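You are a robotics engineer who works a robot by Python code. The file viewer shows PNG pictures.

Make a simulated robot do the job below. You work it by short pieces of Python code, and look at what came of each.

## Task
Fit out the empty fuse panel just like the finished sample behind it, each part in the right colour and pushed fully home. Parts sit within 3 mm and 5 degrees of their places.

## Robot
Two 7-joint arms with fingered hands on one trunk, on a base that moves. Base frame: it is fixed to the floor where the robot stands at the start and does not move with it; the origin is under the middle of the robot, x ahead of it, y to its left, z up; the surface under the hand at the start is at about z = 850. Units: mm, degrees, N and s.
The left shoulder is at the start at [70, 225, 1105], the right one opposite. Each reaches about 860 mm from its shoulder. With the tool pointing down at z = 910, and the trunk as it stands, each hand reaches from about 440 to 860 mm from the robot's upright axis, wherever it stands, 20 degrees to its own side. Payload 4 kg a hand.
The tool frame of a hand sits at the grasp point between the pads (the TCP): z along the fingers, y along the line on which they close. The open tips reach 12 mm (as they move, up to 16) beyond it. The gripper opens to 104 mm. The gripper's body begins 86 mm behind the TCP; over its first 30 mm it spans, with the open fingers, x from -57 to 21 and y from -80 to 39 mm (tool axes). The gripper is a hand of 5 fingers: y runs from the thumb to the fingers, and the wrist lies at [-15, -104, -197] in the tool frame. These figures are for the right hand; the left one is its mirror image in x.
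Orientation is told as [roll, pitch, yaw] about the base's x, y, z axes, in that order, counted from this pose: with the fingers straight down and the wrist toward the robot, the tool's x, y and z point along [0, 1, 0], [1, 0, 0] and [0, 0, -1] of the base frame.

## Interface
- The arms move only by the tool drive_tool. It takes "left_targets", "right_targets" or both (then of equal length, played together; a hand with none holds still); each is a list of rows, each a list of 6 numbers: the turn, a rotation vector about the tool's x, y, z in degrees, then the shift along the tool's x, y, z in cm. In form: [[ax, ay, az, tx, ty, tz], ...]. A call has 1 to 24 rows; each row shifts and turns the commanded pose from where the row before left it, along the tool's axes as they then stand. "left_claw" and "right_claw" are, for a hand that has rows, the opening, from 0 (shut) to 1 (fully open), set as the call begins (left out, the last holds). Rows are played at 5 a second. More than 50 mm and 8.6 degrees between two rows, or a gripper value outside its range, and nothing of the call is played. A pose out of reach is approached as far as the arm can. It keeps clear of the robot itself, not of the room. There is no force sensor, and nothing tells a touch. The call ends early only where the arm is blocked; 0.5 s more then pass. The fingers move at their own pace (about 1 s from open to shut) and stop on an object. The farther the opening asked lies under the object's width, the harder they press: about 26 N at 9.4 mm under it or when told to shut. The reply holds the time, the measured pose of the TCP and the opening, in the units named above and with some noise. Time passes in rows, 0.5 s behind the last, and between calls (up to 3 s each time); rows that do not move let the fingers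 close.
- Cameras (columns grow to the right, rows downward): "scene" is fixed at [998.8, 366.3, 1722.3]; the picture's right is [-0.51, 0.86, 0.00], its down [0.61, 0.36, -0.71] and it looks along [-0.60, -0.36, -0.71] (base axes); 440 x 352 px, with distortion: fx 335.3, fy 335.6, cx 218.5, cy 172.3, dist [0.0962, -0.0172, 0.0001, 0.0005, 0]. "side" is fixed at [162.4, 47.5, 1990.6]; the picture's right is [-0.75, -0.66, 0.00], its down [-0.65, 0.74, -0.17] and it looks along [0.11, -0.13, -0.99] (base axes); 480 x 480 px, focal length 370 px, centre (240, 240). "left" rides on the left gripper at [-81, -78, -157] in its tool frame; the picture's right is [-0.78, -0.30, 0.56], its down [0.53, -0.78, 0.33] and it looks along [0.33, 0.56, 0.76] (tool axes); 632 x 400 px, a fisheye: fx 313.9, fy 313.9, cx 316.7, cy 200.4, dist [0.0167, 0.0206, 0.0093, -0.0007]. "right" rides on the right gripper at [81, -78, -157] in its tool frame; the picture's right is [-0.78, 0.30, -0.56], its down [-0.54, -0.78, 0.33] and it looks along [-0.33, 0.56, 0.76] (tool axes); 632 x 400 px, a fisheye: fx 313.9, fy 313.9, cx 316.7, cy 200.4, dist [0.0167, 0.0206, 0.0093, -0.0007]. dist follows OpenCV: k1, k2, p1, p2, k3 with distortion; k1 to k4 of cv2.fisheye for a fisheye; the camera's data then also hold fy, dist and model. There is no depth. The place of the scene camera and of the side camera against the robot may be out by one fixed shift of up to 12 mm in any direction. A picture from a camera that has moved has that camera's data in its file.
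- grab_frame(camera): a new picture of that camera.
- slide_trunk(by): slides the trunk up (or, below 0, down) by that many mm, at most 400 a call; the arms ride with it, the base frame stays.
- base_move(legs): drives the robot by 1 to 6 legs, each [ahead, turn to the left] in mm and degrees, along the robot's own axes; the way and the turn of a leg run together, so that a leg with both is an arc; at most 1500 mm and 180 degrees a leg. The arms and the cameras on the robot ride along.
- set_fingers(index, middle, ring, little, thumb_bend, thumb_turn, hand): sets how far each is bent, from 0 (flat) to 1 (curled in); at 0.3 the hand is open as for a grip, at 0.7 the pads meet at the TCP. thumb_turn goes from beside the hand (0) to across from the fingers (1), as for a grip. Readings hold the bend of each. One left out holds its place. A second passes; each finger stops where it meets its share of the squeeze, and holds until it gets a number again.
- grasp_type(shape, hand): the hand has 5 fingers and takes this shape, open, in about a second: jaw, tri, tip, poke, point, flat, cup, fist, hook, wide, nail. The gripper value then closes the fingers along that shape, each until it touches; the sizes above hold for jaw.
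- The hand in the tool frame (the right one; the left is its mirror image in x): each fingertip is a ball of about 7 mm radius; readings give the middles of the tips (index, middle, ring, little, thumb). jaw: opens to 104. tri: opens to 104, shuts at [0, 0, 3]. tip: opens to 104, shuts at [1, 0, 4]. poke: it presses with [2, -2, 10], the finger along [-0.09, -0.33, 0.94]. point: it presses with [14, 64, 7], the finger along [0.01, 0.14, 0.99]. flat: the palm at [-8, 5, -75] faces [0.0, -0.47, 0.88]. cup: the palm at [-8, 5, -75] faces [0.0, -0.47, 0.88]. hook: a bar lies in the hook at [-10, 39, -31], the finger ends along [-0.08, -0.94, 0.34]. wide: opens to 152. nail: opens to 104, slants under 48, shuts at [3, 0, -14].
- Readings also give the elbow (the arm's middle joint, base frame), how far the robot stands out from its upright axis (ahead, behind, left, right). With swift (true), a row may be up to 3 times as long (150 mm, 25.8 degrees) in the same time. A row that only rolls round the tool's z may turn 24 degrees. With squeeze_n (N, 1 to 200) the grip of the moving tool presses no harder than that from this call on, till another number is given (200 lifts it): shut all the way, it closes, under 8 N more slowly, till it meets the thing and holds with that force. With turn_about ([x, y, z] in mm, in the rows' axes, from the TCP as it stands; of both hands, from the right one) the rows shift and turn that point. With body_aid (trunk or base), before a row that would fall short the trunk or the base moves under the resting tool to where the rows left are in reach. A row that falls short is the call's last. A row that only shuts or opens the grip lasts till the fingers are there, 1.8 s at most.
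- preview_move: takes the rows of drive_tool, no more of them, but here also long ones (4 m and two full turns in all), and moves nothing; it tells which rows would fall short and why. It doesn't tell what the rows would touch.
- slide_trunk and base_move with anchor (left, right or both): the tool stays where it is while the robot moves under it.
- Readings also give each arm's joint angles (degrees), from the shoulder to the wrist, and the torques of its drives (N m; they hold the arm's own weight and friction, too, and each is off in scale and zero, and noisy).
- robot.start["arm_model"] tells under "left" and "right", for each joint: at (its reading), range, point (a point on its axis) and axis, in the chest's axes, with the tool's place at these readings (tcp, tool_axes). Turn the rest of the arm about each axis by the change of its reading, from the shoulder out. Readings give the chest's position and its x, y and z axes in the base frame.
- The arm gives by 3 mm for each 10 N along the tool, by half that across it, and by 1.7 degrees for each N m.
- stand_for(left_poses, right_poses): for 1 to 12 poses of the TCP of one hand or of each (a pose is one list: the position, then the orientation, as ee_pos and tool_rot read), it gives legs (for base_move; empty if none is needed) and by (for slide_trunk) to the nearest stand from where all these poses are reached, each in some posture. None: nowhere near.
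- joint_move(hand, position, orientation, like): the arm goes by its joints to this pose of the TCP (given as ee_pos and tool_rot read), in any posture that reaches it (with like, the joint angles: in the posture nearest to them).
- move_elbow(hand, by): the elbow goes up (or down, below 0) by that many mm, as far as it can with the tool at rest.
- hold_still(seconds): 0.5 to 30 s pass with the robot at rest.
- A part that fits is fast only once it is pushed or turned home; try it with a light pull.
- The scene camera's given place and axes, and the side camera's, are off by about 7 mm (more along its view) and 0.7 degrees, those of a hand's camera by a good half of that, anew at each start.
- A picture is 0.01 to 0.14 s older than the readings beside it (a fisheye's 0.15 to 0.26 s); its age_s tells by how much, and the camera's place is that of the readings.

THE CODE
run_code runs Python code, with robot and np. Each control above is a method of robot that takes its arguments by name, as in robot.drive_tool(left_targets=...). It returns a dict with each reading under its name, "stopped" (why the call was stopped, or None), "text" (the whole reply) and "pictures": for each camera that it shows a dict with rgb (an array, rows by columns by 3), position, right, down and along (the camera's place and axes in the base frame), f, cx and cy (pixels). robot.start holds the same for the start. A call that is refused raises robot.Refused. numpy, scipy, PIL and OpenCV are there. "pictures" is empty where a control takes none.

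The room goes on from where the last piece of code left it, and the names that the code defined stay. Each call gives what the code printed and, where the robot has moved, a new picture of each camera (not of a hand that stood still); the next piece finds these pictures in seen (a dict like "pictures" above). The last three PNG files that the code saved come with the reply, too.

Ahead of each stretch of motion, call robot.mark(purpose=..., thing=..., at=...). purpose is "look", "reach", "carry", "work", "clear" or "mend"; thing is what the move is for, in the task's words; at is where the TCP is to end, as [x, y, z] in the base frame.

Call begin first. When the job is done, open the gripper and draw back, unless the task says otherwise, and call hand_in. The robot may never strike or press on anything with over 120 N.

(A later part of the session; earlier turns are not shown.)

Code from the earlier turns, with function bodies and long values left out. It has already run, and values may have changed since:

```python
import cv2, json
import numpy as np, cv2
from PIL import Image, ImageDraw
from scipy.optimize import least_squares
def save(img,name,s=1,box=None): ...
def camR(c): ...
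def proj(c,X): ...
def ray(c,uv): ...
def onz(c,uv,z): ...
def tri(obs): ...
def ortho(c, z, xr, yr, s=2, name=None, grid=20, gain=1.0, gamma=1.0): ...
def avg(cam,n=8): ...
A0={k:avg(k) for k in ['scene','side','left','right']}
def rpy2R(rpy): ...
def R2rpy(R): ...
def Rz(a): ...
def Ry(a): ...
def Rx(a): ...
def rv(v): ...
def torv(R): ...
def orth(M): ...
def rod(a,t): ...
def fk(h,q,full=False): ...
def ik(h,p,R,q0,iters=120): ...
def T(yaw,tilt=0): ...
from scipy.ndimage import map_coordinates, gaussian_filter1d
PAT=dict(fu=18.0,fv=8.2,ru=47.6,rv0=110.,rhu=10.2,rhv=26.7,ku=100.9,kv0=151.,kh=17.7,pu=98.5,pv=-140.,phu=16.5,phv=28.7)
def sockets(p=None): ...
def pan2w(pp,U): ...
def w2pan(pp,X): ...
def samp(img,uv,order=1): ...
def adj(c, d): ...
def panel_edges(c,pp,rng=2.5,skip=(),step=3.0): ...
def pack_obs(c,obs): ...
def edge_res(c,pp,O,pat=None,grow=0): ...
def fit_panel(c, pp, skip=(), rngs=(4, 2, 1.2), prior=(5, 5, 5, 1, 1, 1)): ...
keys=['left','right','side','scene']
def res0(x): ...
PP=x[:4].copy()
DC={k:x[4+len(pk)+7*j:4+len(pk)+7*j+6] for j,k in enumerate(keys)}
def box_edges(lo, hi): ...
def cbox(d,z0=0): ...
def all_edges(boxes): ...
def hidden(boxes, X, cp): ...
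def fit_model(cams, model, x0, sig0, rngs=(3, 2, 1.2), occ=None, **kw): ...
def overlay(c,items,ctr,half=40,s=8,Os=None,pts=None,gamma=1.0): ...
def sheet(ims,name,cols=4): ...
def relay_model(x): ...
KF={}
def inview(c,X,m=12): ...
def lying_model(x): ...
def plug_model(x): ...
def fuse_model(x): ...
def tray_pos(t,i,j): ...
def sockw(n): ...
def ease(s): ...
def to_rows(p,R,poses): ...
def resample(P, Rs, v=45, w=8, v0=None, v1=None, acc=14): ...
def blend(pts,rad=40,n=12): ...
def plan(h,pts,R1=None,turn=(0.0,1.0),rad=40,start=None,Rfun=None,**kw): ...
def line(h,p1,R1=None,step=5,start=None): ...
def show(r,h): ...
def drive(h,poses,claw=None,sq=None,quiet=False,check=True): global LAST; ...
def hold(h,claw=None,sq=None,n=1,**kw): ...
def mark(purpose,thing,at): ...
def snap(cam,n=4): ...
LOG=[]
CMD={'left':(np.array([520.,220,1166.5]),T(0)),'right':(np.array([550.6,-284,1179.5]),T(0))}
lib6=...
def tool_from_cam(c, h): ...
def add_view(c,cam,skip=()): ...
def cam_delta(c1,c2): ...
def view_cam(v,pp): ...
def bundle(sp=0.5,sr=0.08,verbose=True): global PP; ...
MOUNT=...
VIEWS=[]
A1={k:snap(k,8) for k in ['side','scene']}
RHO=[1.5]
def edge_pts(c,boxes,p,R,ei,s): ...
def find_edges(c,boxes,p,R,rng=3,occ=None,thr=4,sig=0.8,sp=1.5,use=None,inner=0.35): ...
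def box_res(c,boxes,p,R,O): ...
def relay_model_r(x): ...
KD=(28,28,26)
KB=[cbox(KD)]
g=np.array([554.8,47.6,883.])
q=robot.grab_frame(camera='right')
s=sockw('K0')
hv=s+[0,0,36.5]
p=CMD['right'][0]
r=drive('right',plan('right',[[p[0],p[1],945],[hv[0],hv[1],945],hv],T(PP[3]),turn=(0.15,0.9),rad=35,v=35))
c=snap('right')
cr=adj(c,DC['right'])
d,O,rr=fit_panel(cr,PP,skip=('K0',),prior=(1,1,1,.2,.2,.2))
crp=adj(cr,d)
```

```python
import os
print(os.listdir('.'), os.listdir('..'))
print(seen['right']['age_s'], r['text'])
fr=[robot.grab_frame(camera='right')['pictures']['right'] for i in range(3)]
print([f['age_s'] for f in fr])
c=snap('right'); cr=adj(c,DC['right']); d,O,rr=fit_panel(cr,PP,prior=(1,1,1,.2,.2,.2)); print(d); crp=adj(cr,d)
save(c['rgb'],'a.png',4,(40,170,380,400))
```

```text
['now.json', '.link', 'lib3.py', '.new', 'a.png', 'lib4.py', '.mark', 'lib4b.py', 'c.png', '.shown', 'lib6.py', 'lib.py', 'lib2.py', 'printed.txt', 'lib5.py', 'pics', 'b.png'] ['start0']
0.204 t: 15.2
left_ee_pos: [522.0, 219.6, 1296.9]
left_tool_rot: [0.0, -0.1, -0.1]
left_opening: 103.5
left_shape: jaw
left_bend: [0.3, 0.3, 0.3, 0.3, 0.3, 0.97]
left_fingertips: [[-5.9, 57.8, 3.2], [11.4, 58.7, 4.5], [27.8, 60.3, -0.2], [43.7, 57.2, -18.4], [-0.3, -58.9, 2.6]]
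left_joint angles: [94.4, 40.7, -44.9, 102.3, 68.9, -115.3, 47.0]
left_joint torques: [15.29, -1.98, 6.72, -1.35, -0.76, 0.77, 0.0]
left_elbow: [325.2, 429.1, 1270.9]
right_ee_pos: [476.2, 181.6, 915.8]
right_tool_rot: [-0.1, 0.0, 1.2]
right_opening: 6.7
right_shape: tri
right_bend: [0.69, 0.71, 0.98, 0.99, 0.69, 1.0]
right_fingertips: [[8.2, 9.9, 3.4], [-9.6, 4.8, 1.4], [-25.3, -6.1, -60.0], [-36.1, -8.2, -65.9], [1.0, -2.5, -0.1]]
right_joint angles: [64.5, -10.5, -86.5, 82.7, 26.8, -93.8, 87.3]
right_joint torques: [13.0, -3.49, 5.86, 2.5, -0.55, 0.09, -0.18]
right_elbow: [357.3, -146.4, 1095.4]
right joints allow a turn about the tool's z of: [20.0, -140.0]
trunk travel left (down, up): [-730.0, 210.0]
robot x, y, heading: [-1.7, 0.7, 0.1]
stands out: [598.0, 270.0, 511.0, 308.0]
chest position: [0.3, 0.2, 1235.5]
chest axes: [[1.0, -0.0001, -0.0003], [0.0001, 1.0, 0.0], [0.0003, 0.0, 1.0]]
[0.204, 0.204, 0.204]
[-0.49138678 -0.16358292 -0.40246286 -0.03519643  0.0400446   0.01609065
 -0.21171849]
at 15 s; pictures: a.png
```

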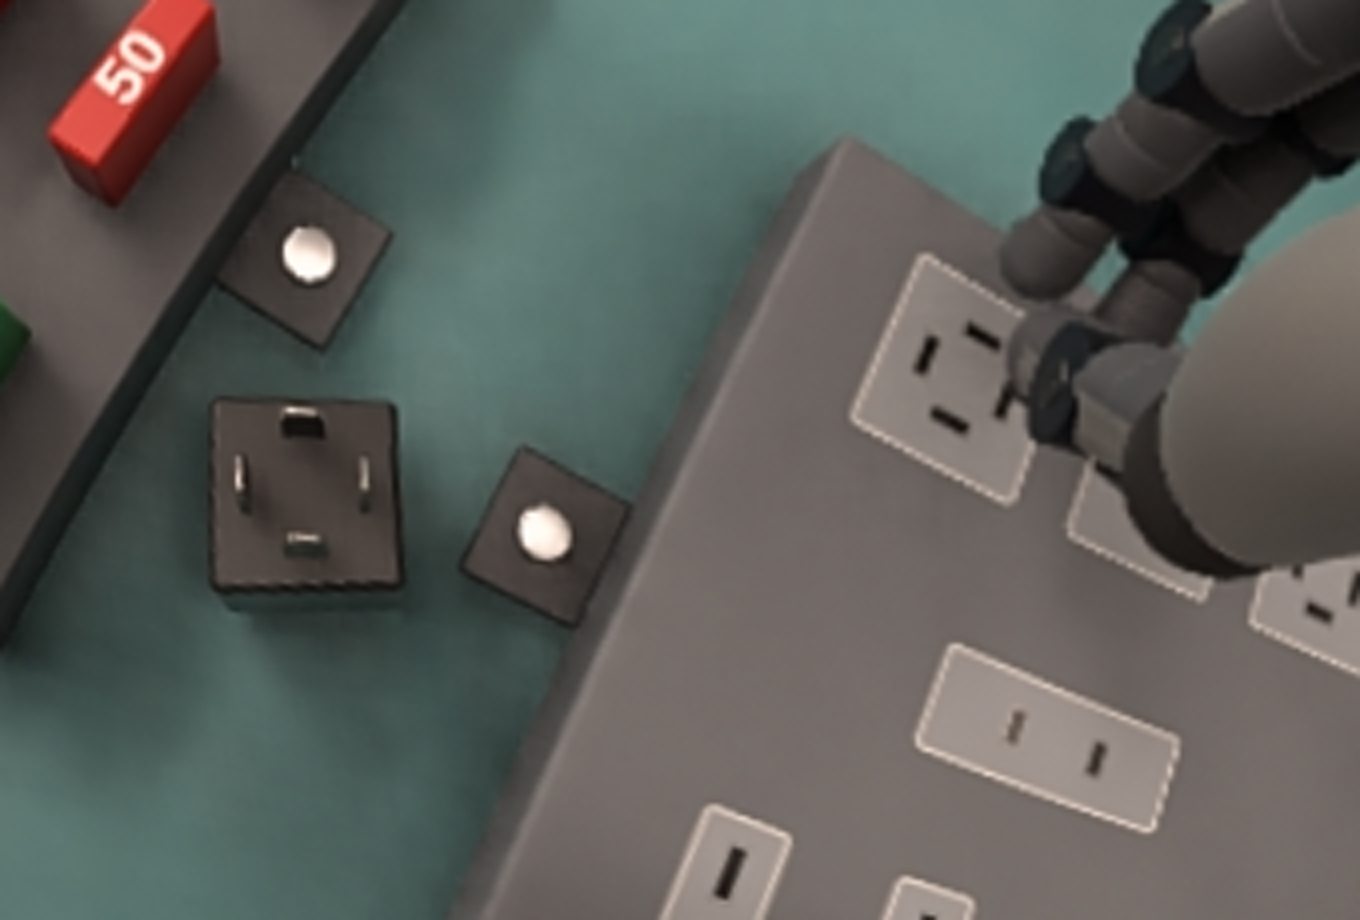

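```python
print(sorted(os.listdir('pics')))
for l in LOG: print(l[2]['t'],l[2]['right_fingertips'],l[2]['right_joint torques'])
```

```text
['000_left.json', '000_left.png', '000_right.json', '000_right.png', '000_scene.json', '000_scene.png', '000_side.json', '000_side.png', '001_left.json', '001_left.png', '001_right.json', '001_right.png', '001_scene.json', '001_scene.png', '001_side.json', '001_side.png', '002_scene.json', '002_scene.png', '003_scene.json', '003_scene.png', '004_scene.json', '004_scene.png', '005_scene.json', '005_scene.png', '006_scene.json', '006_scene.png', '007_scene.json', '007_scene.png', '008_scene.json', '008_scene.png', '009_scene.json', '009_scene.png', '010_side.json', '010_side.png', '011_side.json', '011_side.png', '012_side.json', '012_side.png', '013_side.json', '013_side.png', '014_side.json', '014_side.png', '015_side.json', '015_side.png', '016_side.json', '016_side.png', '017_side.json', '017_side.png', '018_left.json', '018_left.png', '019_left.json', '019_left.png', '020_left.json', '020_left.png', '021_left.json', '021_left.png', '022_left.json', '022_left.png', '023_left.json', '023_left.png', '024_left.json', '024_left.png', '025_left.json', '025_left.png', '026_right.json', '026_right.png', '027_right.json', '027_right.png', '028_right.json', '028_right.png', '029_right.json', '029_right.png', '030_right.json', '030_right.png', '031_right.json', '031_right.png', '032_right.json', '032_right.png', '033_right.json', '033_right.png', '035_left.json', '035_left.png', '035_right.json', '035_right.png', '035_scene.json', '035_scene.png', '035_side.json', '035_side.png', '039_left.json', '039_left.png', '039_right.json', '039_right.png', '039_scene.json', '039_scene.png', '039_side.json', '039_side.png', '040_right.json', '040_right.png',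 '041_right.json', '041_right.png', '042_right.json', '042_right.png', '043_right.json', '043_right.png', '044_left.json', '044_left.png', '045_left.json', '045_left.png', '046_left.json', '046_left.png', '047_left.json', '047_left.png', '048_side.json', '048_side.png', '049_side.json', '049_side.png', '050_side.json', '050_side.png', '051_side.json', '051_side.png', '052_side.json', '052_side.png', '053_side.json', '053_side.png', '054_side.json', '054_side.png', '055_side.json', '055_side.png', '056_scene.json', '056_scene.png', '057_scene.json', '057_scene.png', '058_scene.json', '058_scene.png', '059_scene.json', '059_scene.png', '060_scene.json', '060_scene.png', '061_scene.json', '061_scene.png', '062_scene.json', '062_scene.png', '063_scene.json', '063_scene.png', '066_right.json', '066_right.png', '067_right.json', '067_right.png', '068_right.json', '068_right.png', '069_right.json', '069_right.png', '070_left.json', '070_left.png', '070_right.json', '070_right.png', '070_scene.json', '070_scene.png', '070_side.json', '070_side.png', '073_right.json', '073_right.png', '074_right.json', '074_right.png', '075_right.json', '075_right.png', '076_right.json', '076_right.png', '077_right.json', '077_right.png', '078_right.json', '078_right.png', '079_left.json', '079_left.png', '079_right.json', '079_right.png', '079_scene.json', '079_scene.png', '079_side.json', '079_side.png', '082_right.json', '082_right.png', '083_right.json', '083_right.png', '084_right.json', '084_right.png', '085_right.json', '085_right.png', '086_left.json', '086_left.png', '086_right.json', '086_right.png', '086_scene.json', '086_scene.png', '086_side.json', '086_side.png', '087_right.json', '087_right.png', '088_right.json', '088_right.png', '089_right.json', '089_right.png', '090_right.json',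 '090_right.png', '091_right.json', '091_right.png', '092_right.json', '092_right.png', '093_right.json', '093_right.png']
10.4 [[9.1, 28.1, 4.7], [-9.6, 27.9, 4.1], [-24.9, -6.7, -56.3], [-36.0, -8.1, -63.3], [0.3, -28.0, 2.9]] [15.5, -1.09, 6.09, 3.22, -0.1, 0.61, -0.1]
11.2 [[9.2, 29.6, 4.2], [-7.7, 29.3, 4.4], [-24.3, -6.5, -54.5], [-35.8, -7.6, -62.5], [0.4, -31.3, 2.8]] [15.01, -1.74, 6.01, 2.8, -0.12, 0.76, -0.14]
12.9 [[8.8, 18.1, 5.1], [-8.8, 17.8, 5.1], [-25.3, -6.1, -60.0], [-35.9, -6.9, -67.1], [-0.3, -19.1, 3.5]] [15.3, -1.26, 6.19, 3.27, -0.09, 0.67, -0.09]
15.2 [[8.2, 9.9, 3.4], [-9.6, 4.8, 1.4], [-25.3, -6.1, -60.0], [-36.1, -8.2, -65.9], [1.0, -2.5, -0.1]] [13.0, -3.49, 5.86, 2.5, -0.55, 0.09, -0.18]
at 15 s; pictures: none, as the robot has not moved
```

```python
ims=[]
for n in ['069','073','074','078','079','082']:
    im=np.array(Image.open(f'pics/{n}_right.png'))[185:320,250:370,:3].astype(np.float32)
    im=cv2.resize(im,None,fx=4.6,fy=4.6,interpolation=cv2.INTER_CUBIC); ims.append((255*(np.clip(im,0,255)/255)**0.6).astype(np.uint8))
sheet(ims,'a.png',3)
```

```text
at 15 s; pictures: a.png
```

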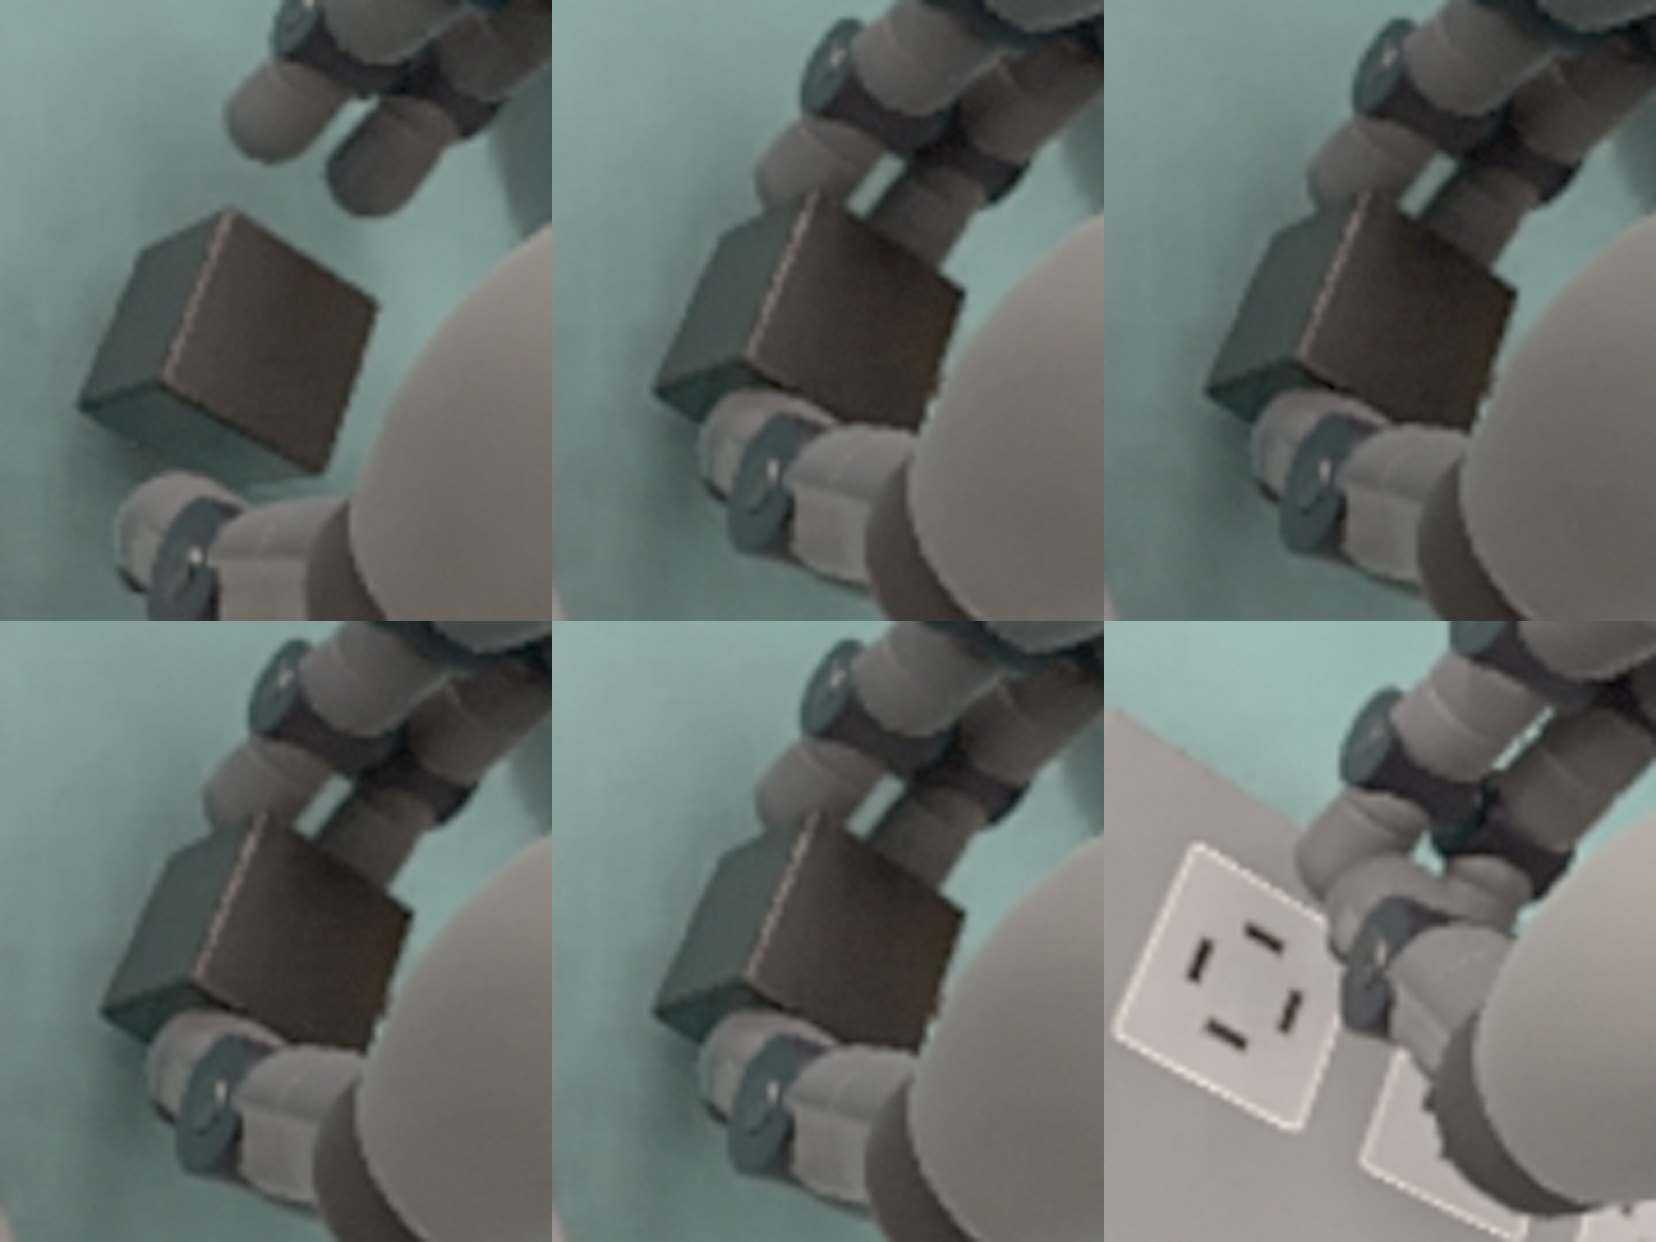

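```python
def loadpic(n,cam='right'):
    j=json.load(open(f'pics/{n[0]}_{cam}.json')); c=dict(A0[cam]); 
    for k in ['position','right','down','along']: c[k]=np.array(j[k],float)
    c['rgb']=np.mean([np.array(Image.open(f'pics/{m}_{cam}.png'))[...,:3].astype(np.float32) for m in n],0); return c
print(open('pics/078_right.json').read())
def reg(c,cam,skip=(),prior=(1,1,1,.15,.15,.15)):
    c1=adj(c,DC[cam]); d,O,r=fit_panel(c1,PP,skip=skip,prior=prior,rngs=(2.5,1.5,1.2))
    if d is None: return c1
    n=adj(c1,d); n['d']=d; n['nobs']=len(r); return n
def polyocc(*polys):
    def occ(c,X):
        uv=proj(c,X); return np.array([any(cv2.pointPolygonTest(np.array(P,np.float32),(float(u),float(v)),False)>=0 for P in polys) for u,v in uv])
    return occ
cg=reg(loadpic(['075','076','077','078']),'right'); cb=reg(loadpic(['066','067','068','069']),'right')
def k6(x): return [cbox((x[6],x[7],x[8]),-x[8]/2)],np.array(x[:3]),Rz(43.8)@rv(x[3:6])
ims=[]
occ=polyocc([(279,290),(283,270),(295,266),(312,272),(327,274),(333,250),(345,235),(420,200),(420,340),(300,330)])
for cc,oc,sg in [(cb,None,0.1),(cg,occ,0.1),(cg,occ,2)]:
    X,sd,Os,r=fit_model([cc],k6,[554.7,47,877,0,0,0,28,28,26],[3,3,1.5,10,10,10,sg,sg,sg],rngs=(4,3,2,1.5),occ=oc,thr=2.0,inner=0.6); print(np.round(X,1),np.round(sd,1),r)
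    ims.append(overlay(cc,[k6(X)],X[:3],45,6,Os[0],gamma=0.6))
sheet(ims,'a.png')
```

```text
{"position": [442.0, 54.1, 1040.7], "right": [0.7506, -0.3553, 0.557], "down": [-0.1906, -0.9237, -0.3325], "along": [0.6326, 0.1434, -0.7611], "f": 313.9, "cx": 316.7, "cy": 200.4, "fy": 313.9, "dist": [0.0167, 0.0206, 0.0093, -0.0007], "model": "fisheye", "age_s": 0.217}
[ 5.549e+02  4.650e+01  8.774e+02 -6.000e-01  1.100e+00 -7.000e-01
  2.790e+01  2.810e+01  2.600e+01] [0.3 0.1 0.5 0.3 0.4 0.3 0.1 0.1 0.1] 0.11942497913673225
[ 5.560e+02  4.720e+01  8.773e+02 -7.000e-01  2.100e+00 -2.900e+00
  2.800e+01  2.800e+01  2.600e+01] [0.5 0.1 0.8 0.3 0.6 0.4 0.1 0.1 0.1] 0.11420101653222968
[ 5.561e+02  4.720e+01  8.772e+02 -8.000e-01  2.000e+00 -2.900e+00
  2.800e+01  2.790e+01  2.610e+01] [1.1 0.7 1.4 0.6 0.9 0.5 0.4 1.9 0.6] 0.11430974084387438
at 15 s; pictures: a.png
```

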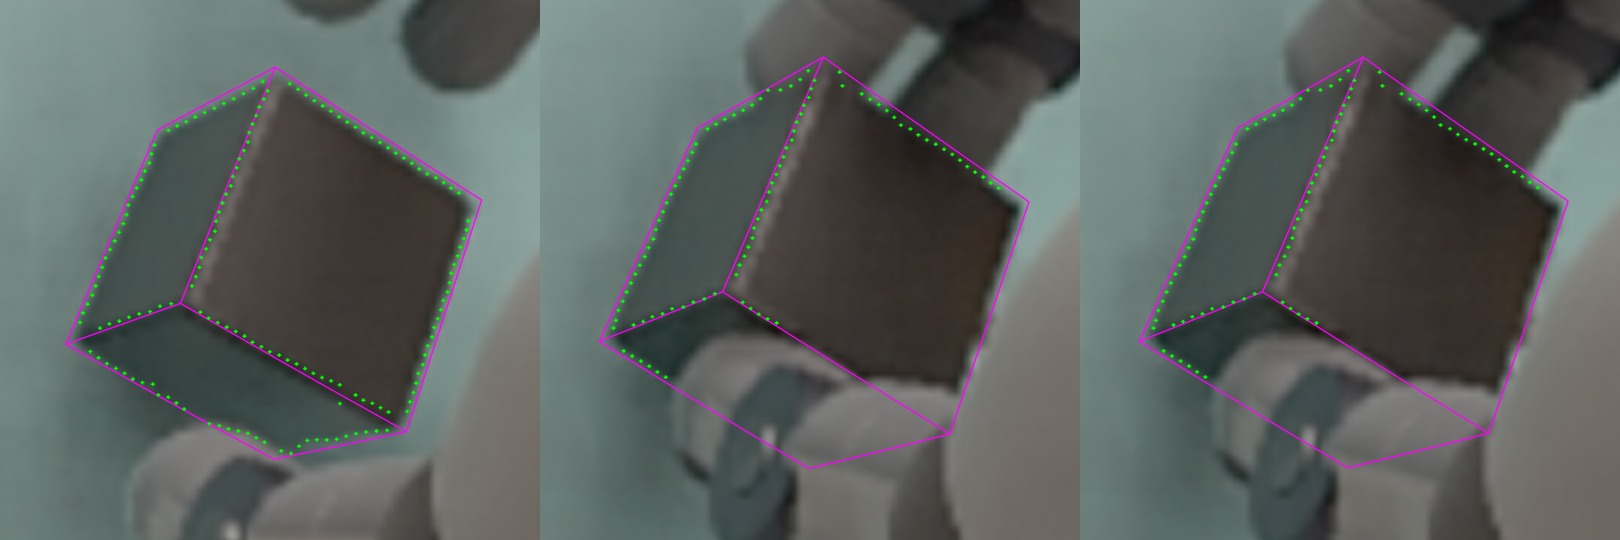

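```python
def camtool(h,d=None):
    c=dict(A0[h]); c['position']=MOUNT[h][0]; c['right'],c['down'],c['along']=MOUNT[h][1]
    return adj(c,DC[h] if d is None else d)
def fit_tip(img,h,tip,a0,a1,r0=7.3):
    ct=camtool(h); q=proj(ct,tip); sc=313.9/np.linalg.norm(np.array(tip)-ct['position']); x=np.r_[q,r0*sc]
    for rng in (3.5,2,1.5):
        P=[]; t=np.arange(-rng-2,rng+2.01,0.2)
        for a in np.radians(np.arange(a0,a1+1,6)):
            n=np.array([np.cos(a),-np.sin(a)]); pr=samp(img,x[:2]+(x[2]+t)[:,None]*n)
            d=np.linalg.norm(gaussian_filter1d(pr,4,axis=0,order=1,mode='nearest'),axis=1); i=10+np.argmax(d[10:-10]); P.append(x[:2]+(x[2]+t[i])*n)
        P=np.array(P); x=least_squares(lambda y:np.linalg.norm(P-y[:2],axis=1)-y[2],x,loss='cauchy',f_scale=0.3).x
    return x,q,sc,P
ims=[];TIPOBS=[]
for fr,tips,arcs in [(['066','067','068','069'],[[9.1,28.1,4.7],[-9.6,27.9,4.1],[0.3,-28.0,2.9]],[(140,310),(150,320),(70,210)]),
                     (['030','031','032','033'],[[5.5,58.5,2.8],[-11.7,59.7,3.5],[0.7,-58.8,2.5]],[(110,260),(160,310),(100,230)]),
                     (['090','091','092','093'],[[8.2,9.9,3.4]],[(150,300)])]:
    img=loadpic(fr)['rgb']
    for tip,ar in zip(tips,arcs):
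        x,q,sc,P=fit_tip(img,'right',tip,*ar); print(tip,np.round((x[:2]-q)/sc,2),round(x[2]/sc,2)); TIPOBS.append(('right',np.array(tip),x[:2]))
        ct=camtool('right'); ct['rgb']=img
        im=overlay(ct,[],tip,22,8,np.c_[np.zeros((len(P),2)),P],pts=[tip],gamma=0.6); ims.append(im)
sheet(ims,'a.png',4)
```

```text
[9.1, 28.1, 4.7] [ 0.75 -0.96] 6.62
[-9.6, 27.9, 4.1] [ 0.4  -2.72] 6.79
[0.3, -28.0, 2.9] [-1.97  1.84] 7.12
[5.5, 58.5, 2.8] [-0.79 -0.96] 6.67
[-11.7, 59.7, 3.5] [-0.95 -0.03] 6.74
[0.7, -58.8, 2.5] [8.18 2.07] 13.07
[8.2, 9.9, 3.4] [-0.44 -0.58] 6.65
at 15 s; pictures: a.png
```

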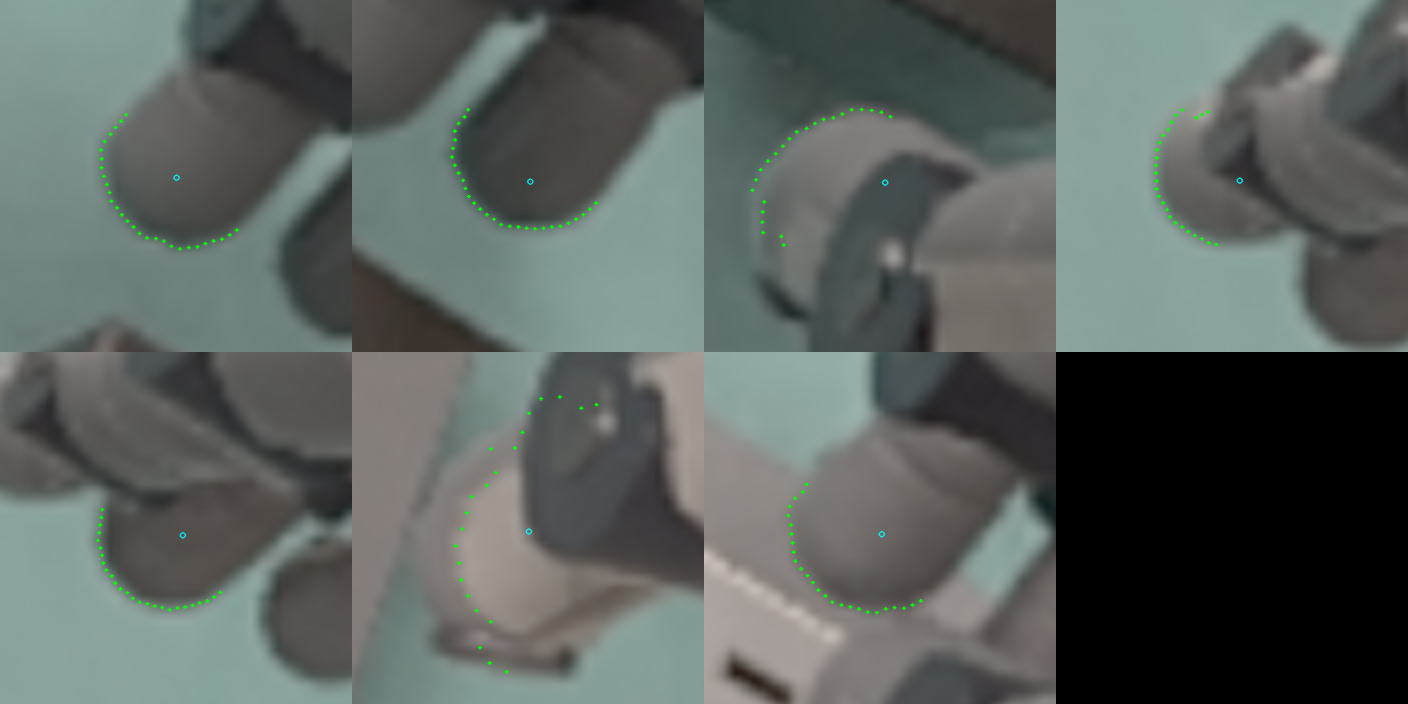

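```python
TIPOBS=[TIPOBS[3],TIPOBS[4],TIPOBS[6]]
src=lib6.replace("        return np.concatenate(R)\n    s=least_squares(f,np.r_[PP","        for h,tip,uv in TIPOBS:\n            j=ks.index(h); R.append((proj(camtool(h,x[4+6*j:10+6*j]),tip)-uv)/1.3)\n        return np.concatenate(R)\n    s=least_squares(f,np.r_[PP")
exec(src); bundle()
C0={k:reg(A0[k],k) for k in keys}
for k in ['side','scene']: C0[k]['rgb']=(A0[k]['rgb'])
C1={k:{**C0[k],'rgb':A1[k]['rgb']} for k in ['side','scene']}
print('sample corner',tri([(C0['right'],(153,188)),(C0['side'],(165,147.3)),(C0['left'],(587,77))]))
def kfit(x): return KB,np.array([x[0],x[1],x[2]]),Rz(x[3])
KPOS={}
for k in ['Kb','Kc','Kt','Kw1','Kw2']:
    x=KF[k]; g=[x[0]-4,x[1]-2,864,x[3]]
    cams=[c for c in [C0['left'],C0['right'],C1['side'] if k!='Kt' else C0['side'],C0['scene']] if inview(c,g[:3])]
    X,sd,Os,r=fit_model(cams,kfit,g,[5,5,.7,10]); KPOS[k]=X; print(k,np.round(X,1),np.round(sd,1),round(r,2))
```

```text
PP [377.84  26.18 879.29   1.22] [0.81 0.63 1.11 0.12] cost 11.1 8
left [ 1.15  2.49 -4.1  -0.22  0.02  0.44] [1.29 1.48 1.68 0.16 0.17 0.15]
right [ 2.7   1.45  1.43 -0.29  0.31 -0.19] [0.57 0.69 1.2  0.14 0.09 0.09]
sample corner (array([ 643.21551093, -156.72378524,  902.74370942]), [array([-0.5,  0.1]), array([-0.2, -0.6]), array([0.3, 0.8])])
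Kb [599.1 -86.7 864.6  53.5] [0.2 0.1 0.3 0.7] 0.12
Kc [ 324.7 -215.5  864.1   32.7] [0.7 0.7 0.6 3.2] 0.1
Kt [ 357.6 -454.1  864.1   32.4] [0.9 0.9 0.7 4.3] 0.17
Kw1 [ 432.5 -488.2  864.3   15. ] [0.7 0.9 0.6 4.7] 0.17
Kw2 [ 534.3 -533.4  864.3   31.8] [0.2 0.5 0.6 1.4] 0.14
at 15 s; pictures: none, as the robot has not moved
```

```python
CG=np.array([0,-0.3,4.3])
def tcp_for(X,R,cg=CG): return np.asarray(X,float)-R@cg
x=KPOS['Kb']; Rg=T(x[3],-15); g=tcp_for([x[0],x[1],880.5],Rg); hv=g+[-4,0,32]
mark('reach','black relay',hv); p=CMD['right'][0]
r=drive('right',plan('right',[[p[0]+5,p[1]-10,965],[hv[0]-25,hv[1]+10,965],hv],Rg,turn=(0.1,0.85),rad=45,v=45),claw=42,sq=10)
def look(h,skip=(),add=True):
    for i in range(3): robot.grab_frame(camera=h)
    c=snap(h)
    if add and add_view(c,h,skip) is not None: bundle(verbose=False)
    return reg(c,h,skip)
cc=look('right'); print(PP,DC['right'],cc.get('d'))
X,sd,Os,rr=fit_model([cc,C0['left'],C0['right']],kfit,x,[3,3,.7,10]); print(np.round(X,1),np.round(sd,1),round(rr,2)); KPOS['Kb']=X
sheet([overlay(cc,[kfit(X)],X[:3]+[0,0,25],70,7,Os[0],gamma=0.7)],'a.png')
```

```text
right t 18.4 stop None pos [596.3 -85.5 916.1] d [ 2.   0.2 -0.6] dR [-0.2  0.1 -0.2] open 41.6 q [ 74.  36. -89.  96.  54. -48.  12.] chest 1236.3
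view right n 191 med 0.091 d [ 1.01  2.02  0.22  0.19  0.24  0.01 -0.67] ['R1', 'R2', 'K2', 'K3', 'K4', 'K5', 'P']
[377.40547254  26.29387508 878.78849452   1.18597753] [ 2.47846605  1.94210354  1.63678882 -0.27830499  0.32280589 -0.15516545] [ 0.64704807  1.50421254  0.07008623  0.12715534  0.18248327  0.00559729
 -0.6749936 ]
[599.  -86.7 864.1  53.5] [0.1 0.1 0.2 0.4] 0.16
at 18 s; pictures: scene, right, side, a.png
```

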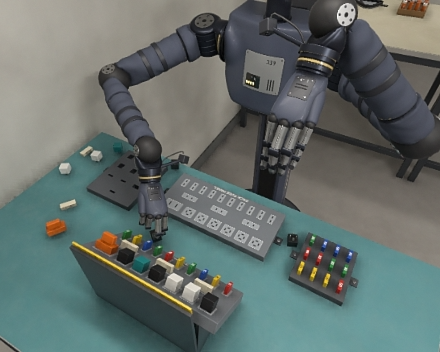

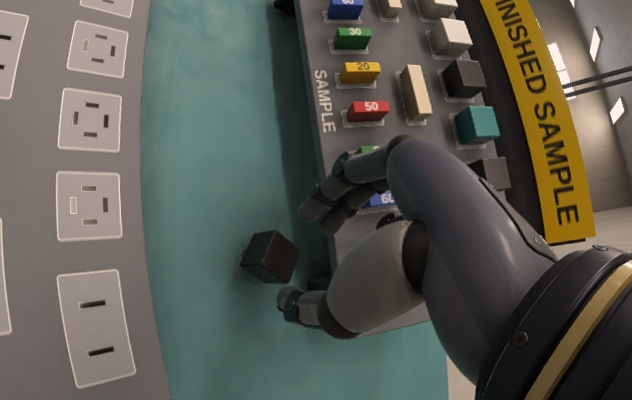

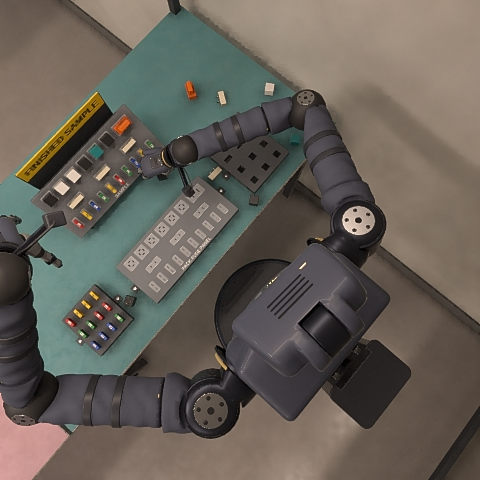

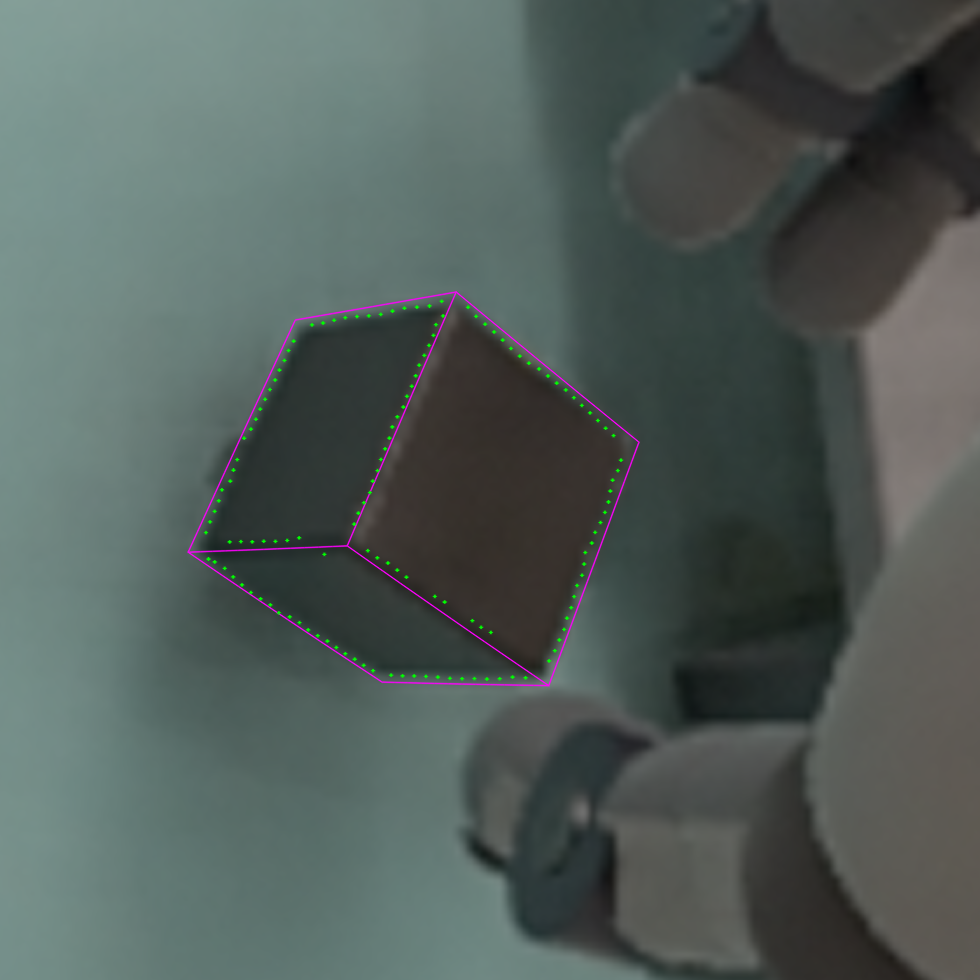

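```python
def tool_true(cc,h):
    ct=camtool(h); R=camR(cc).T@camR(ct); return np.asarray(cc['position'])-R@ct['position'],R
def offs(cc,h):
    p,R=tool_true(cc,h); e=p-CMD[h][0]; print('true-cmd',np.round(e,2),np.round(torv(R@CMD[h][1].T),2)); return e,R@CMD[h][1].T
e,eR=offs(cc,'right')
x=KPOS['Kb']; Rg=T(x[3],-15); g=tcp_for([x[0],x[1],880.5],Rg)-e; mark('reach','black relay',g)
r=drive('right',plan('right',[g+[0,0,18],g],eR.T@Rg,rad=8,v=12,v0=7,v1=4,acc=4)); print(r['right_fingertips'])
cc=look('right'); e,eR=offs(cc,'right')
X,sd,Os,rr=fit_model([cc],kfit,x,[3,3,.3,10],occ=occ); print(np.round(X,1),np.round(sd,1),round(rr,2))
p,R=tool_true(cc,'right'); print('cube in tool',R.T@(np.array([X[0],X[1],880.5])-p))
sheet([overlay(cc,[kfit(X)],X[:3]+[0,0,20],60,8,Os[0],gamma=0.7,pts=[p+R@np.array(t) for t in r['right_fingertips']])],'a.png')
```

```text
true-cmd [1.1  0.24 1.54] [-0.02 -0.04 -0.03]
right t 19.6 stop None pos [599.1 -86.1 882.7] d [ 1.9 -0.1 -0.4] dR [-0.2  0.1 -0.2] open 41.6 q [ 70.  35. -90.  93.  51. -45.  12.] chest 1236.3
[[8.4, 27.7, 4.5], [-8.4, 28.2, 4.1], [-25.5, -6.2, -54.5], [-36.4, -7.2, -62.3], [0.1, -28.5, 3.2]]
view right n 138 med 0.086 d [ 0.23 -1.67 -2.96  0.08  0.8  -0.04 -0.8 ] ['R1', 'K3', 'K4', 'K5', 'P']
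true-cmd [0.15 0.45 2.55] [-0.24 -0.13 -0.16]
[599.5 -87.3 863.9  53. ] [0.3 0.1 0.3 0.5] 0.13
cube in tool [-1.28716604 -0.12530265  5.70333013]
at 20 s; pictures: scene, right, side, a.png
```

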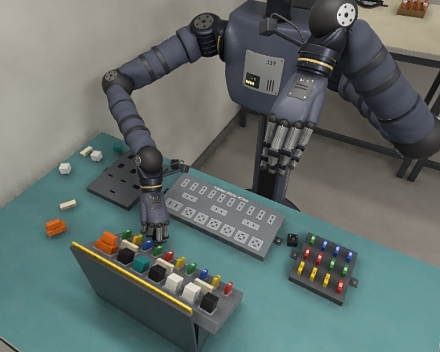

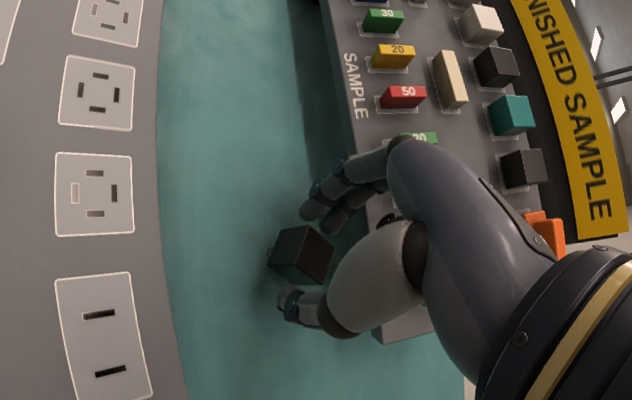

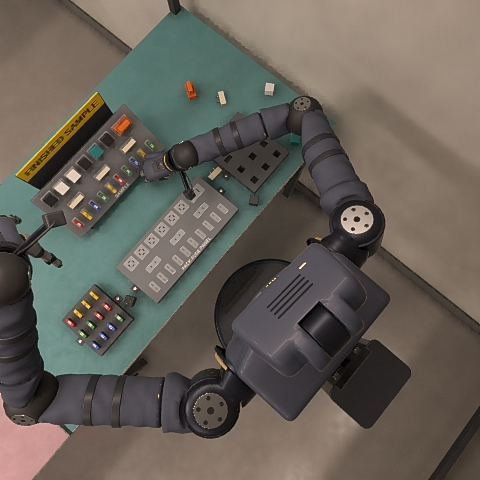

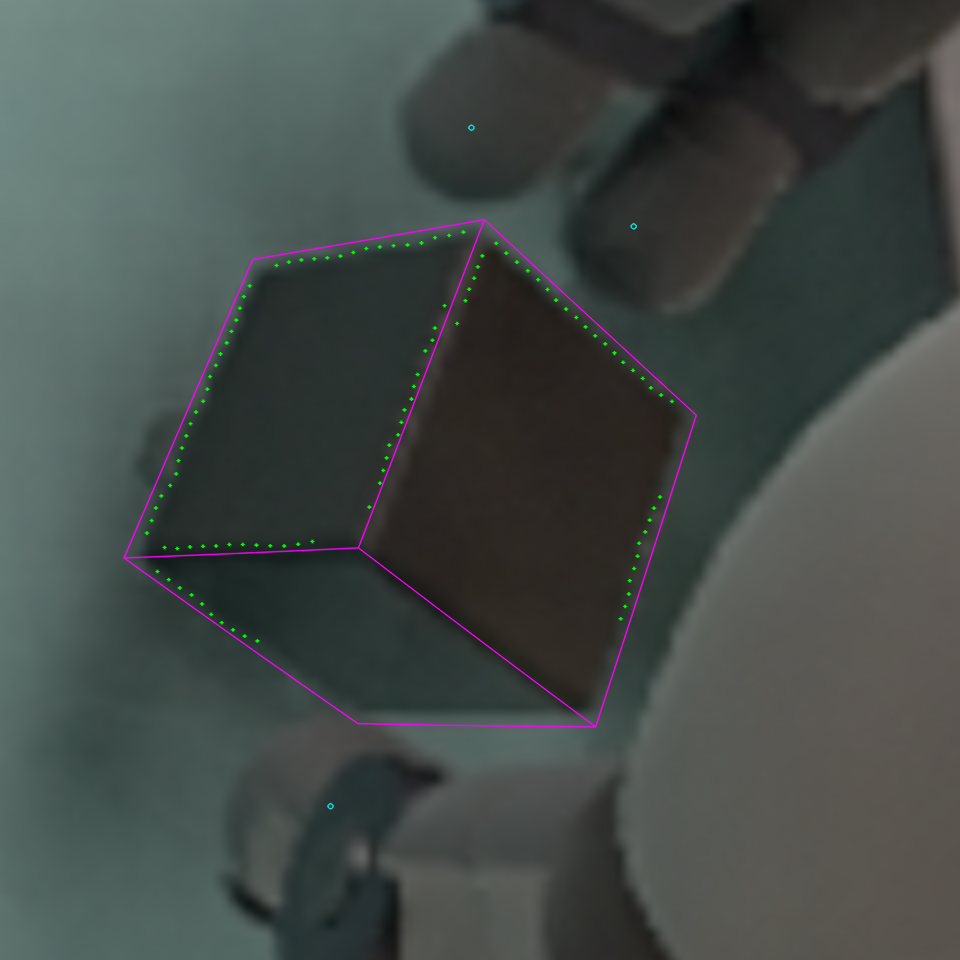

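```python
lib7 = r'''
def degrow(r,O,lam=0.6):
    # take out the outline's width: one common part and one per socket and axis
    g=O['i']*2+O['ax']; r=r-np.median(r) if False else r
    n=np.bincount(g,minlength=40); w=1/(n+lam); sm=np.bincount(g,r,minlength=40)
    g0=(sm*w*lam).sum()/max((n*w*lam).sum(),1e-9)
    gi=(sm-n*g0)*w
    return r-g0-gi[g],gi[n>0]*np.sqrt(lam)
def clean(c,pp,O):
    for th in (0.9,0.6):
        r,_=degrow(edge_res(c,pp,O),O); k=np.abs(r)<max(th,3*np.median(abs(r))); O={a:b[k] for a,b in O.items()}
    return O
def fit_panel(c,pp,skip=(),rngs=(3,1.5,1.2),prior=(5,5,5,1,1,1)):
    d=np.zeros(6)
    for it,rng in enumerate(rngs):
        obs=panel_edges(adj(c,d),pp,rng,skip,step=2.0)
        if len(obs)<12: return None,None,None
        O=pack_obs(c,obs)
        if it==0:
            f=lambda x: np.r_[edge_res(adj(c,x),pp,O,grow=x[6])/0.4,x[:6]/np.array(prior),x[6]/0.5]
            d=least_squares(f,np.r_[d,0],loss='cauchy',f_scale=1.5).x[:6]
        else:
            O=clean(adj(c,d),pp,O)
            f=lambda x: np.r_[np.concatenate(degrow(edge_res(adj(c,x),pp,O),O))/0.5,x/np.array(prior)]
            d=least_squares(f,d).x
    return d,O,degrow(edge_res(adj(c,d),pp,O),O)[0]
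def set_view(v,c1):
    O=v['O']; f=lambda x: np.concatenate(degrow(edge_res(adj(c1,x),PP,O),O))/0.5
    s=least_squares(lambda x:np.r_[f(x),x/np.array([30,30,30,5,5,5])],np.zeros(6)); c1=adj(c1,s.x)
    v['L']=np.linalg.cholesky(s.jac.T@s.jac).T; v['pc']=w2pan(PP,c1['position']); v['Rc']=camR(c1)@Rz(PP[3]); return s.x
def add_view(c,cam,skip=()):
    c0=adj(c,DC[cam]); d,O,r=fit_panel(c0,PP,skip,prior=(3,3,3,.5,.5,.5))
    if d is None or len(r)<60: return None
    v=dict(c={k:x for k,x in c.items() if k!='rgb'},cam=cam,O=O); set_view(v,adj(c0,d)); VIEWS.append(v)
    return v
'''
exec(lib7); open('lib7.py','w').write(lib7)
def vc(v): return {**v['c'],**view_cam(v,PP)}
for v in VIEWS: v['O']=clean(vc(v),PP,v['O'])
pk=['ru','rv0','ku','kv0','pu','pv']
def f(x):
    pat=dict(PAT); pat.update(zip(pk,x[:6]))
    return np.concatenate([np.concatenate(degrow(edge_res(adj(vc(v),x[6+6*j:12+6*j]),PP,v['O'],pat),v['O']))/0.5 for j,v in enumerate(VIEWS)]+[x[6:]/np.tile([5,5,5,1,1,1],len(VIEWS))])
s=least_squares(f,np.r_[[PAT[k] for k in pk],np.zeros(6*len(VIEWS))]); print(np.round(s.x[:6],2),np.round(np.sqrt(np.diag(np.linalg.inv(s.jac.T@s.jac)))[:6],2))
PAT.update(zip(pk,s.x[:6])); SK=sockets()
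for v in VIEWS: set_view(v,vc(v))
bundle()
for v in VIEWS:
    r=degrow(edge_res(vc(v),PP,v['O']),v['O'])[0]
    print(v['cam'],np.round(cam_delta(adj(v['c'],DC[v['cam']]),vc(v)),2),np.round(np.sqrt(np.diag(np.linalg.inv(v['L'].T@v['L']))),2),round(r.std(),2))
```

```text
[  48.16  110.1   101.14  151.11   98.1  -139.9 ] [0.08 0.08 0.09 0.05 0.1  0.14]
PP [378.01  25.91 878.11   1.2 ] [0.77 0.6  1.04 0.1 ] cost 24.7 10
left [ 1.86  2.41 -3.13 -0.23  0.04  0.46] [1.18 1.31 1.54 0.14 0.16 0.13]
right [ 2.8   2.22  2.47 -0.21  0.29 -0.1 ] [0.54 0.57 1.15 0.1  0.08 0.08]
left [ 1.01  0.3  -0.79  0.05 -0.12  0.09] [1.59 1.63 1.92 0.2  0.29 0.12] 0.05
right [ 1.61  0.58  2.3   0.01 -0.36  0.07] [4.37 4.05 6.1  0.39 0.86 0.4 ] 0.06
side [ 6.91 -0.13  1.21 -0.01 -0.35  0.01] [8.03 7.9  1.76 0.39 0.4  0.08] 0.11
scene [ 0.69 -0.69  0.22 -0.04 -0.03  0.03] [4.2  3.46 1.48 0.18 0.22 0.1 ] 0.1
right [-0.18  0.14  0.14 -0.1   0.01 -0.1 ] [0.77 0.51 0.58 0.11 0.23 0.09] 0.08
left [ 1.27 -0.98 -1.42 -0.05 -0.2   0.05] [2.54 3.75 2.99 0.33 0.35 0.23] 0.07
right [-0.69 -0.03  0.21 -0.09 -0.07 -0.02] [0.56 0.33 0.4  0.1  0.21 0.07] 0.07
right [-0.41 -0.61  0.12 -0.12  0.03  0.03] [0.93 0.94 0.74 0.2  0.21 0.13] 0.09
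right [ 0.93  1.91  1.18  0.07 -0.18  0.02] [0.92 0.4  0.83 0.11 0.4  0.09] 0.07
right [ 0.7  -0.32 -0.71  0.31 -0.01  0.32] [1.02 1.27 1.09 0.38 0.54 0.36] 0.09
at 20 s; pictures: none, as the robot has not moved
```

```python
cc=look('right',add=False); e,eR=offs(cc,'right')
X,sd,Os,rr=fit_model([cc],kfit,x,[3,3,.3,10],occ=occ); print(np.round(X,1),np.round(sd,1),round(rr,2))
p,R=tool_true(cc,'right'); dt=R.T@(np.array([X[0],X[1],880.3])-p)-CG; print('off in tool',dt)
g=CMD['right'][0]+R@dt; mark('reach','black relay',g)
r=drive('right',line('right',g)+[(g,CMD['right'][1])]*2,claw=20,sq=10); print(r['right_fingertips'])
cc=look('right',add=False); e,eR=offs(cc,'right')
def held_fit(cc,h,boxes,p0,R0_,occ=None,sp=(2,2,1.0),sr=(4,4,4),cams=(),ctr=None,thr=2.0,rngs=(4,2.5,1.5),**kw):
    ctr=np.zeros(3) if ctr is None else np.asarray(ctr,float)
    def m(y):
        R=rv(y[3:6])@R0_; return boxes,p0+R0_@ctr+y[:3]-R@ctr,R
    X,sd,Os,rr=fit_model([cc,*cams],m,np.zeros(6),[*sp,*sr],rngs=rngs,occ=occ,thr=thr,**kw)
    print('fit shift',np.round(X[:3],2),'rot',np.round(X[3:],2),'sd',np.round(sd,2),'res',round(rr,2),[len(o) for o in Os])
    return m(X)[1],m(X)[2],Os
pk_,Rk,Os=held_fit(cc,'right',KB,X[:3],Rz(X[3]),occ,ctr=(0,0,16),inner=0.6)
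p,R=tool_true(cc,'right'); print('grip point in tool',R.T@(pk_+Rk@[0,0,16.4]-p))
sheet([overlay(cc,[(KB,pk_,Rk)],pk_+[0,0,20],60,8,Os[0],gamma=0.7,pts=[p+R@np.array(t) for t in r['right_fingertips']])],'a.png')
```

```text
true-cmd [0.29 0.74 1.45] [-0.14  0.06 -0.14]
[598.6 -87.1 863.8  52.8] [0.3 0.1 0.3 0.5] 0.15
off in tool [-0.81354251 -0.49394816  0.3369342 ]
right t 21.5 stop None pos [597.5 -87.5 882.8] d [-0.1 -0.6 -0.2] dR [-0.2  0.1 -0.2] open 25.1 q [ 70.  35. -90.  93.  51. -45.  12.] chest 1236.3
[[7.6, 20.6, 4.8], [-7.3, 19.8, 4.0], [-24.3, -7.1, -63.5], [-36.4, -6.8, -69.1], [0.1, -18.6, 2.8]]
true-cmd [0.08 0.58 0.43] [-0.23 -0.02 -0.16]
fit shift [ 0.96 -0.37 -0.41] rot [-0.7   3.03 -1.05] sd [0.54 0.09 0.58 0.57 0.54 0.55] res 0.12 [109]
grip point in tool [-1.17139992  0.24426827  4.07664123]
at 22 s; pictures: scene, right, side, a.png
```

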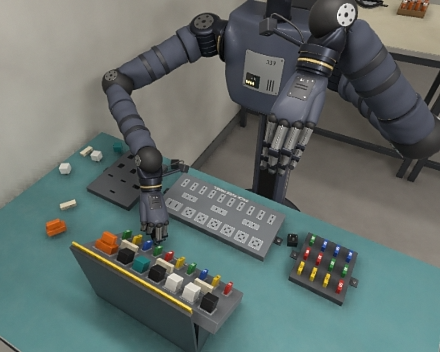

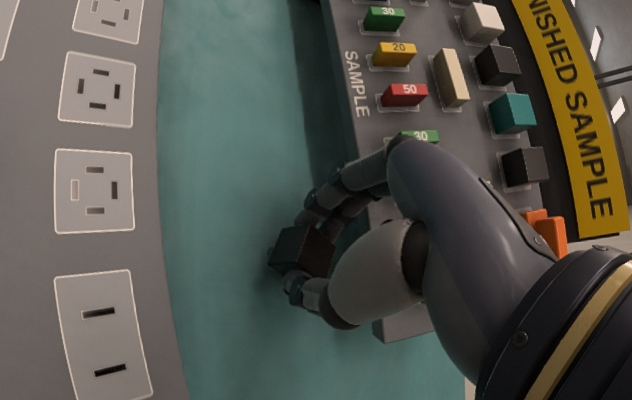

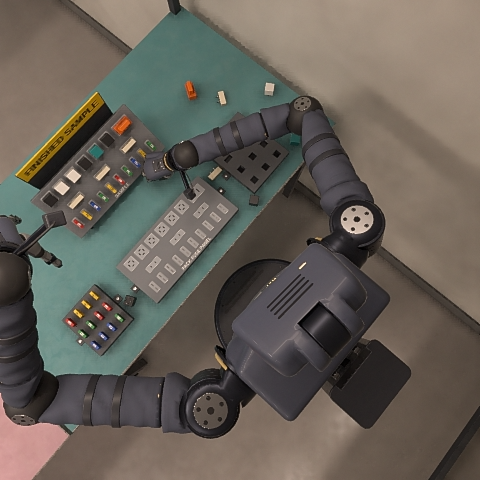

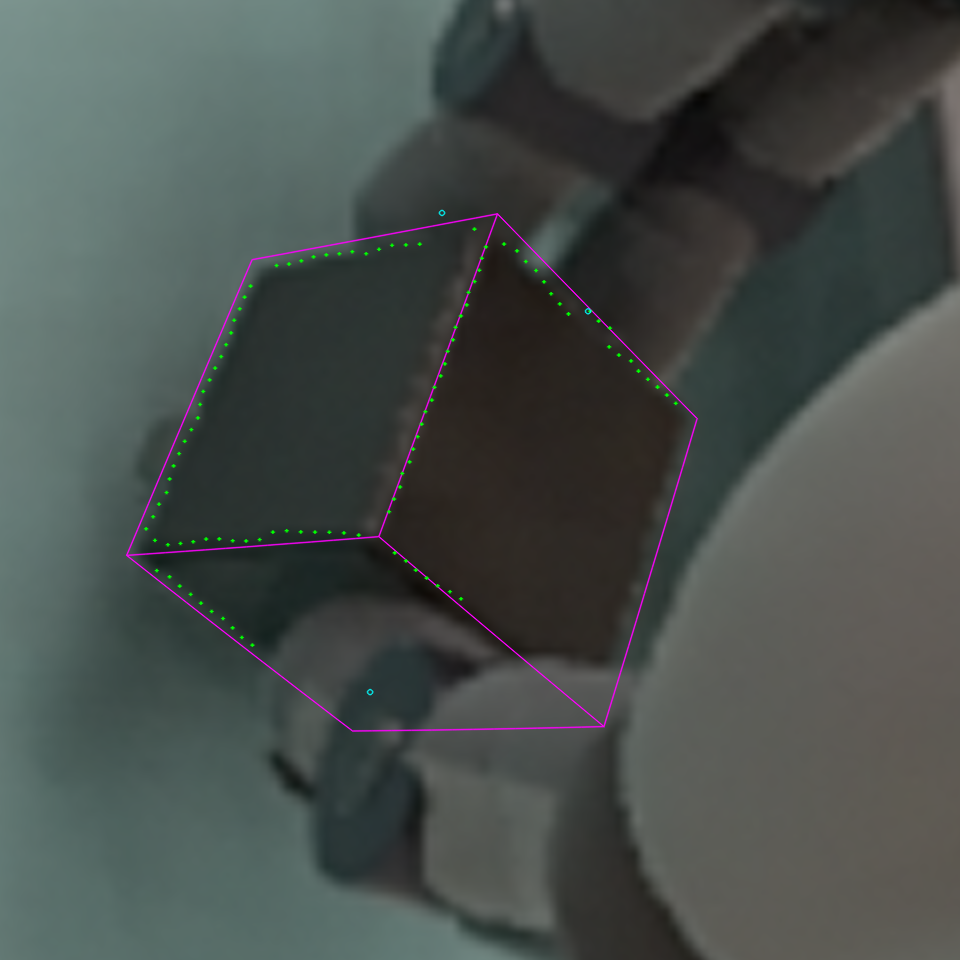

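```python
p0=CMD['right'][0]; before=cc
mark('carry','black relay',p0+[-2,0,10])
r=drive('right',line('right',p0+[-2,0,10],step=5)); print(r['right_fingertips'])
f1=robot.grab_frame(camera='right')['pictures']['right']
cc=look('right',add=False); e,eR=offs(cc,'right')
ct=camtool('right')
sheet([overlay({**ct,'rgb':i},[],[0,0,8],50,6,gamma=0.6) for i in (before['rgb'],f1['rgb'],cc['rgb'])],'a.png')
```

```text
right t 22.6 stop None pos [595.2 -87.1 892.8] d [-0.4 -0.2 -0.2] dR [-0.2  0.1 -0.3] open 25.1 q [ 72.  36. -91.  94.  52. -46.  13.] chest 1236.6
[[7.6, 20.6, 4.8], [-7.3, 19.8, 4.0], [-25.0, -4.0, -66.1], [-37.2, -5.2, -70.2], [0.1, -18.6, 2.8]]
true-cmd [-0.46  0.02 -1.09] [-0.11  0.15 -0.21]
at 23 s; pictures: scene, right, side, a.png
```

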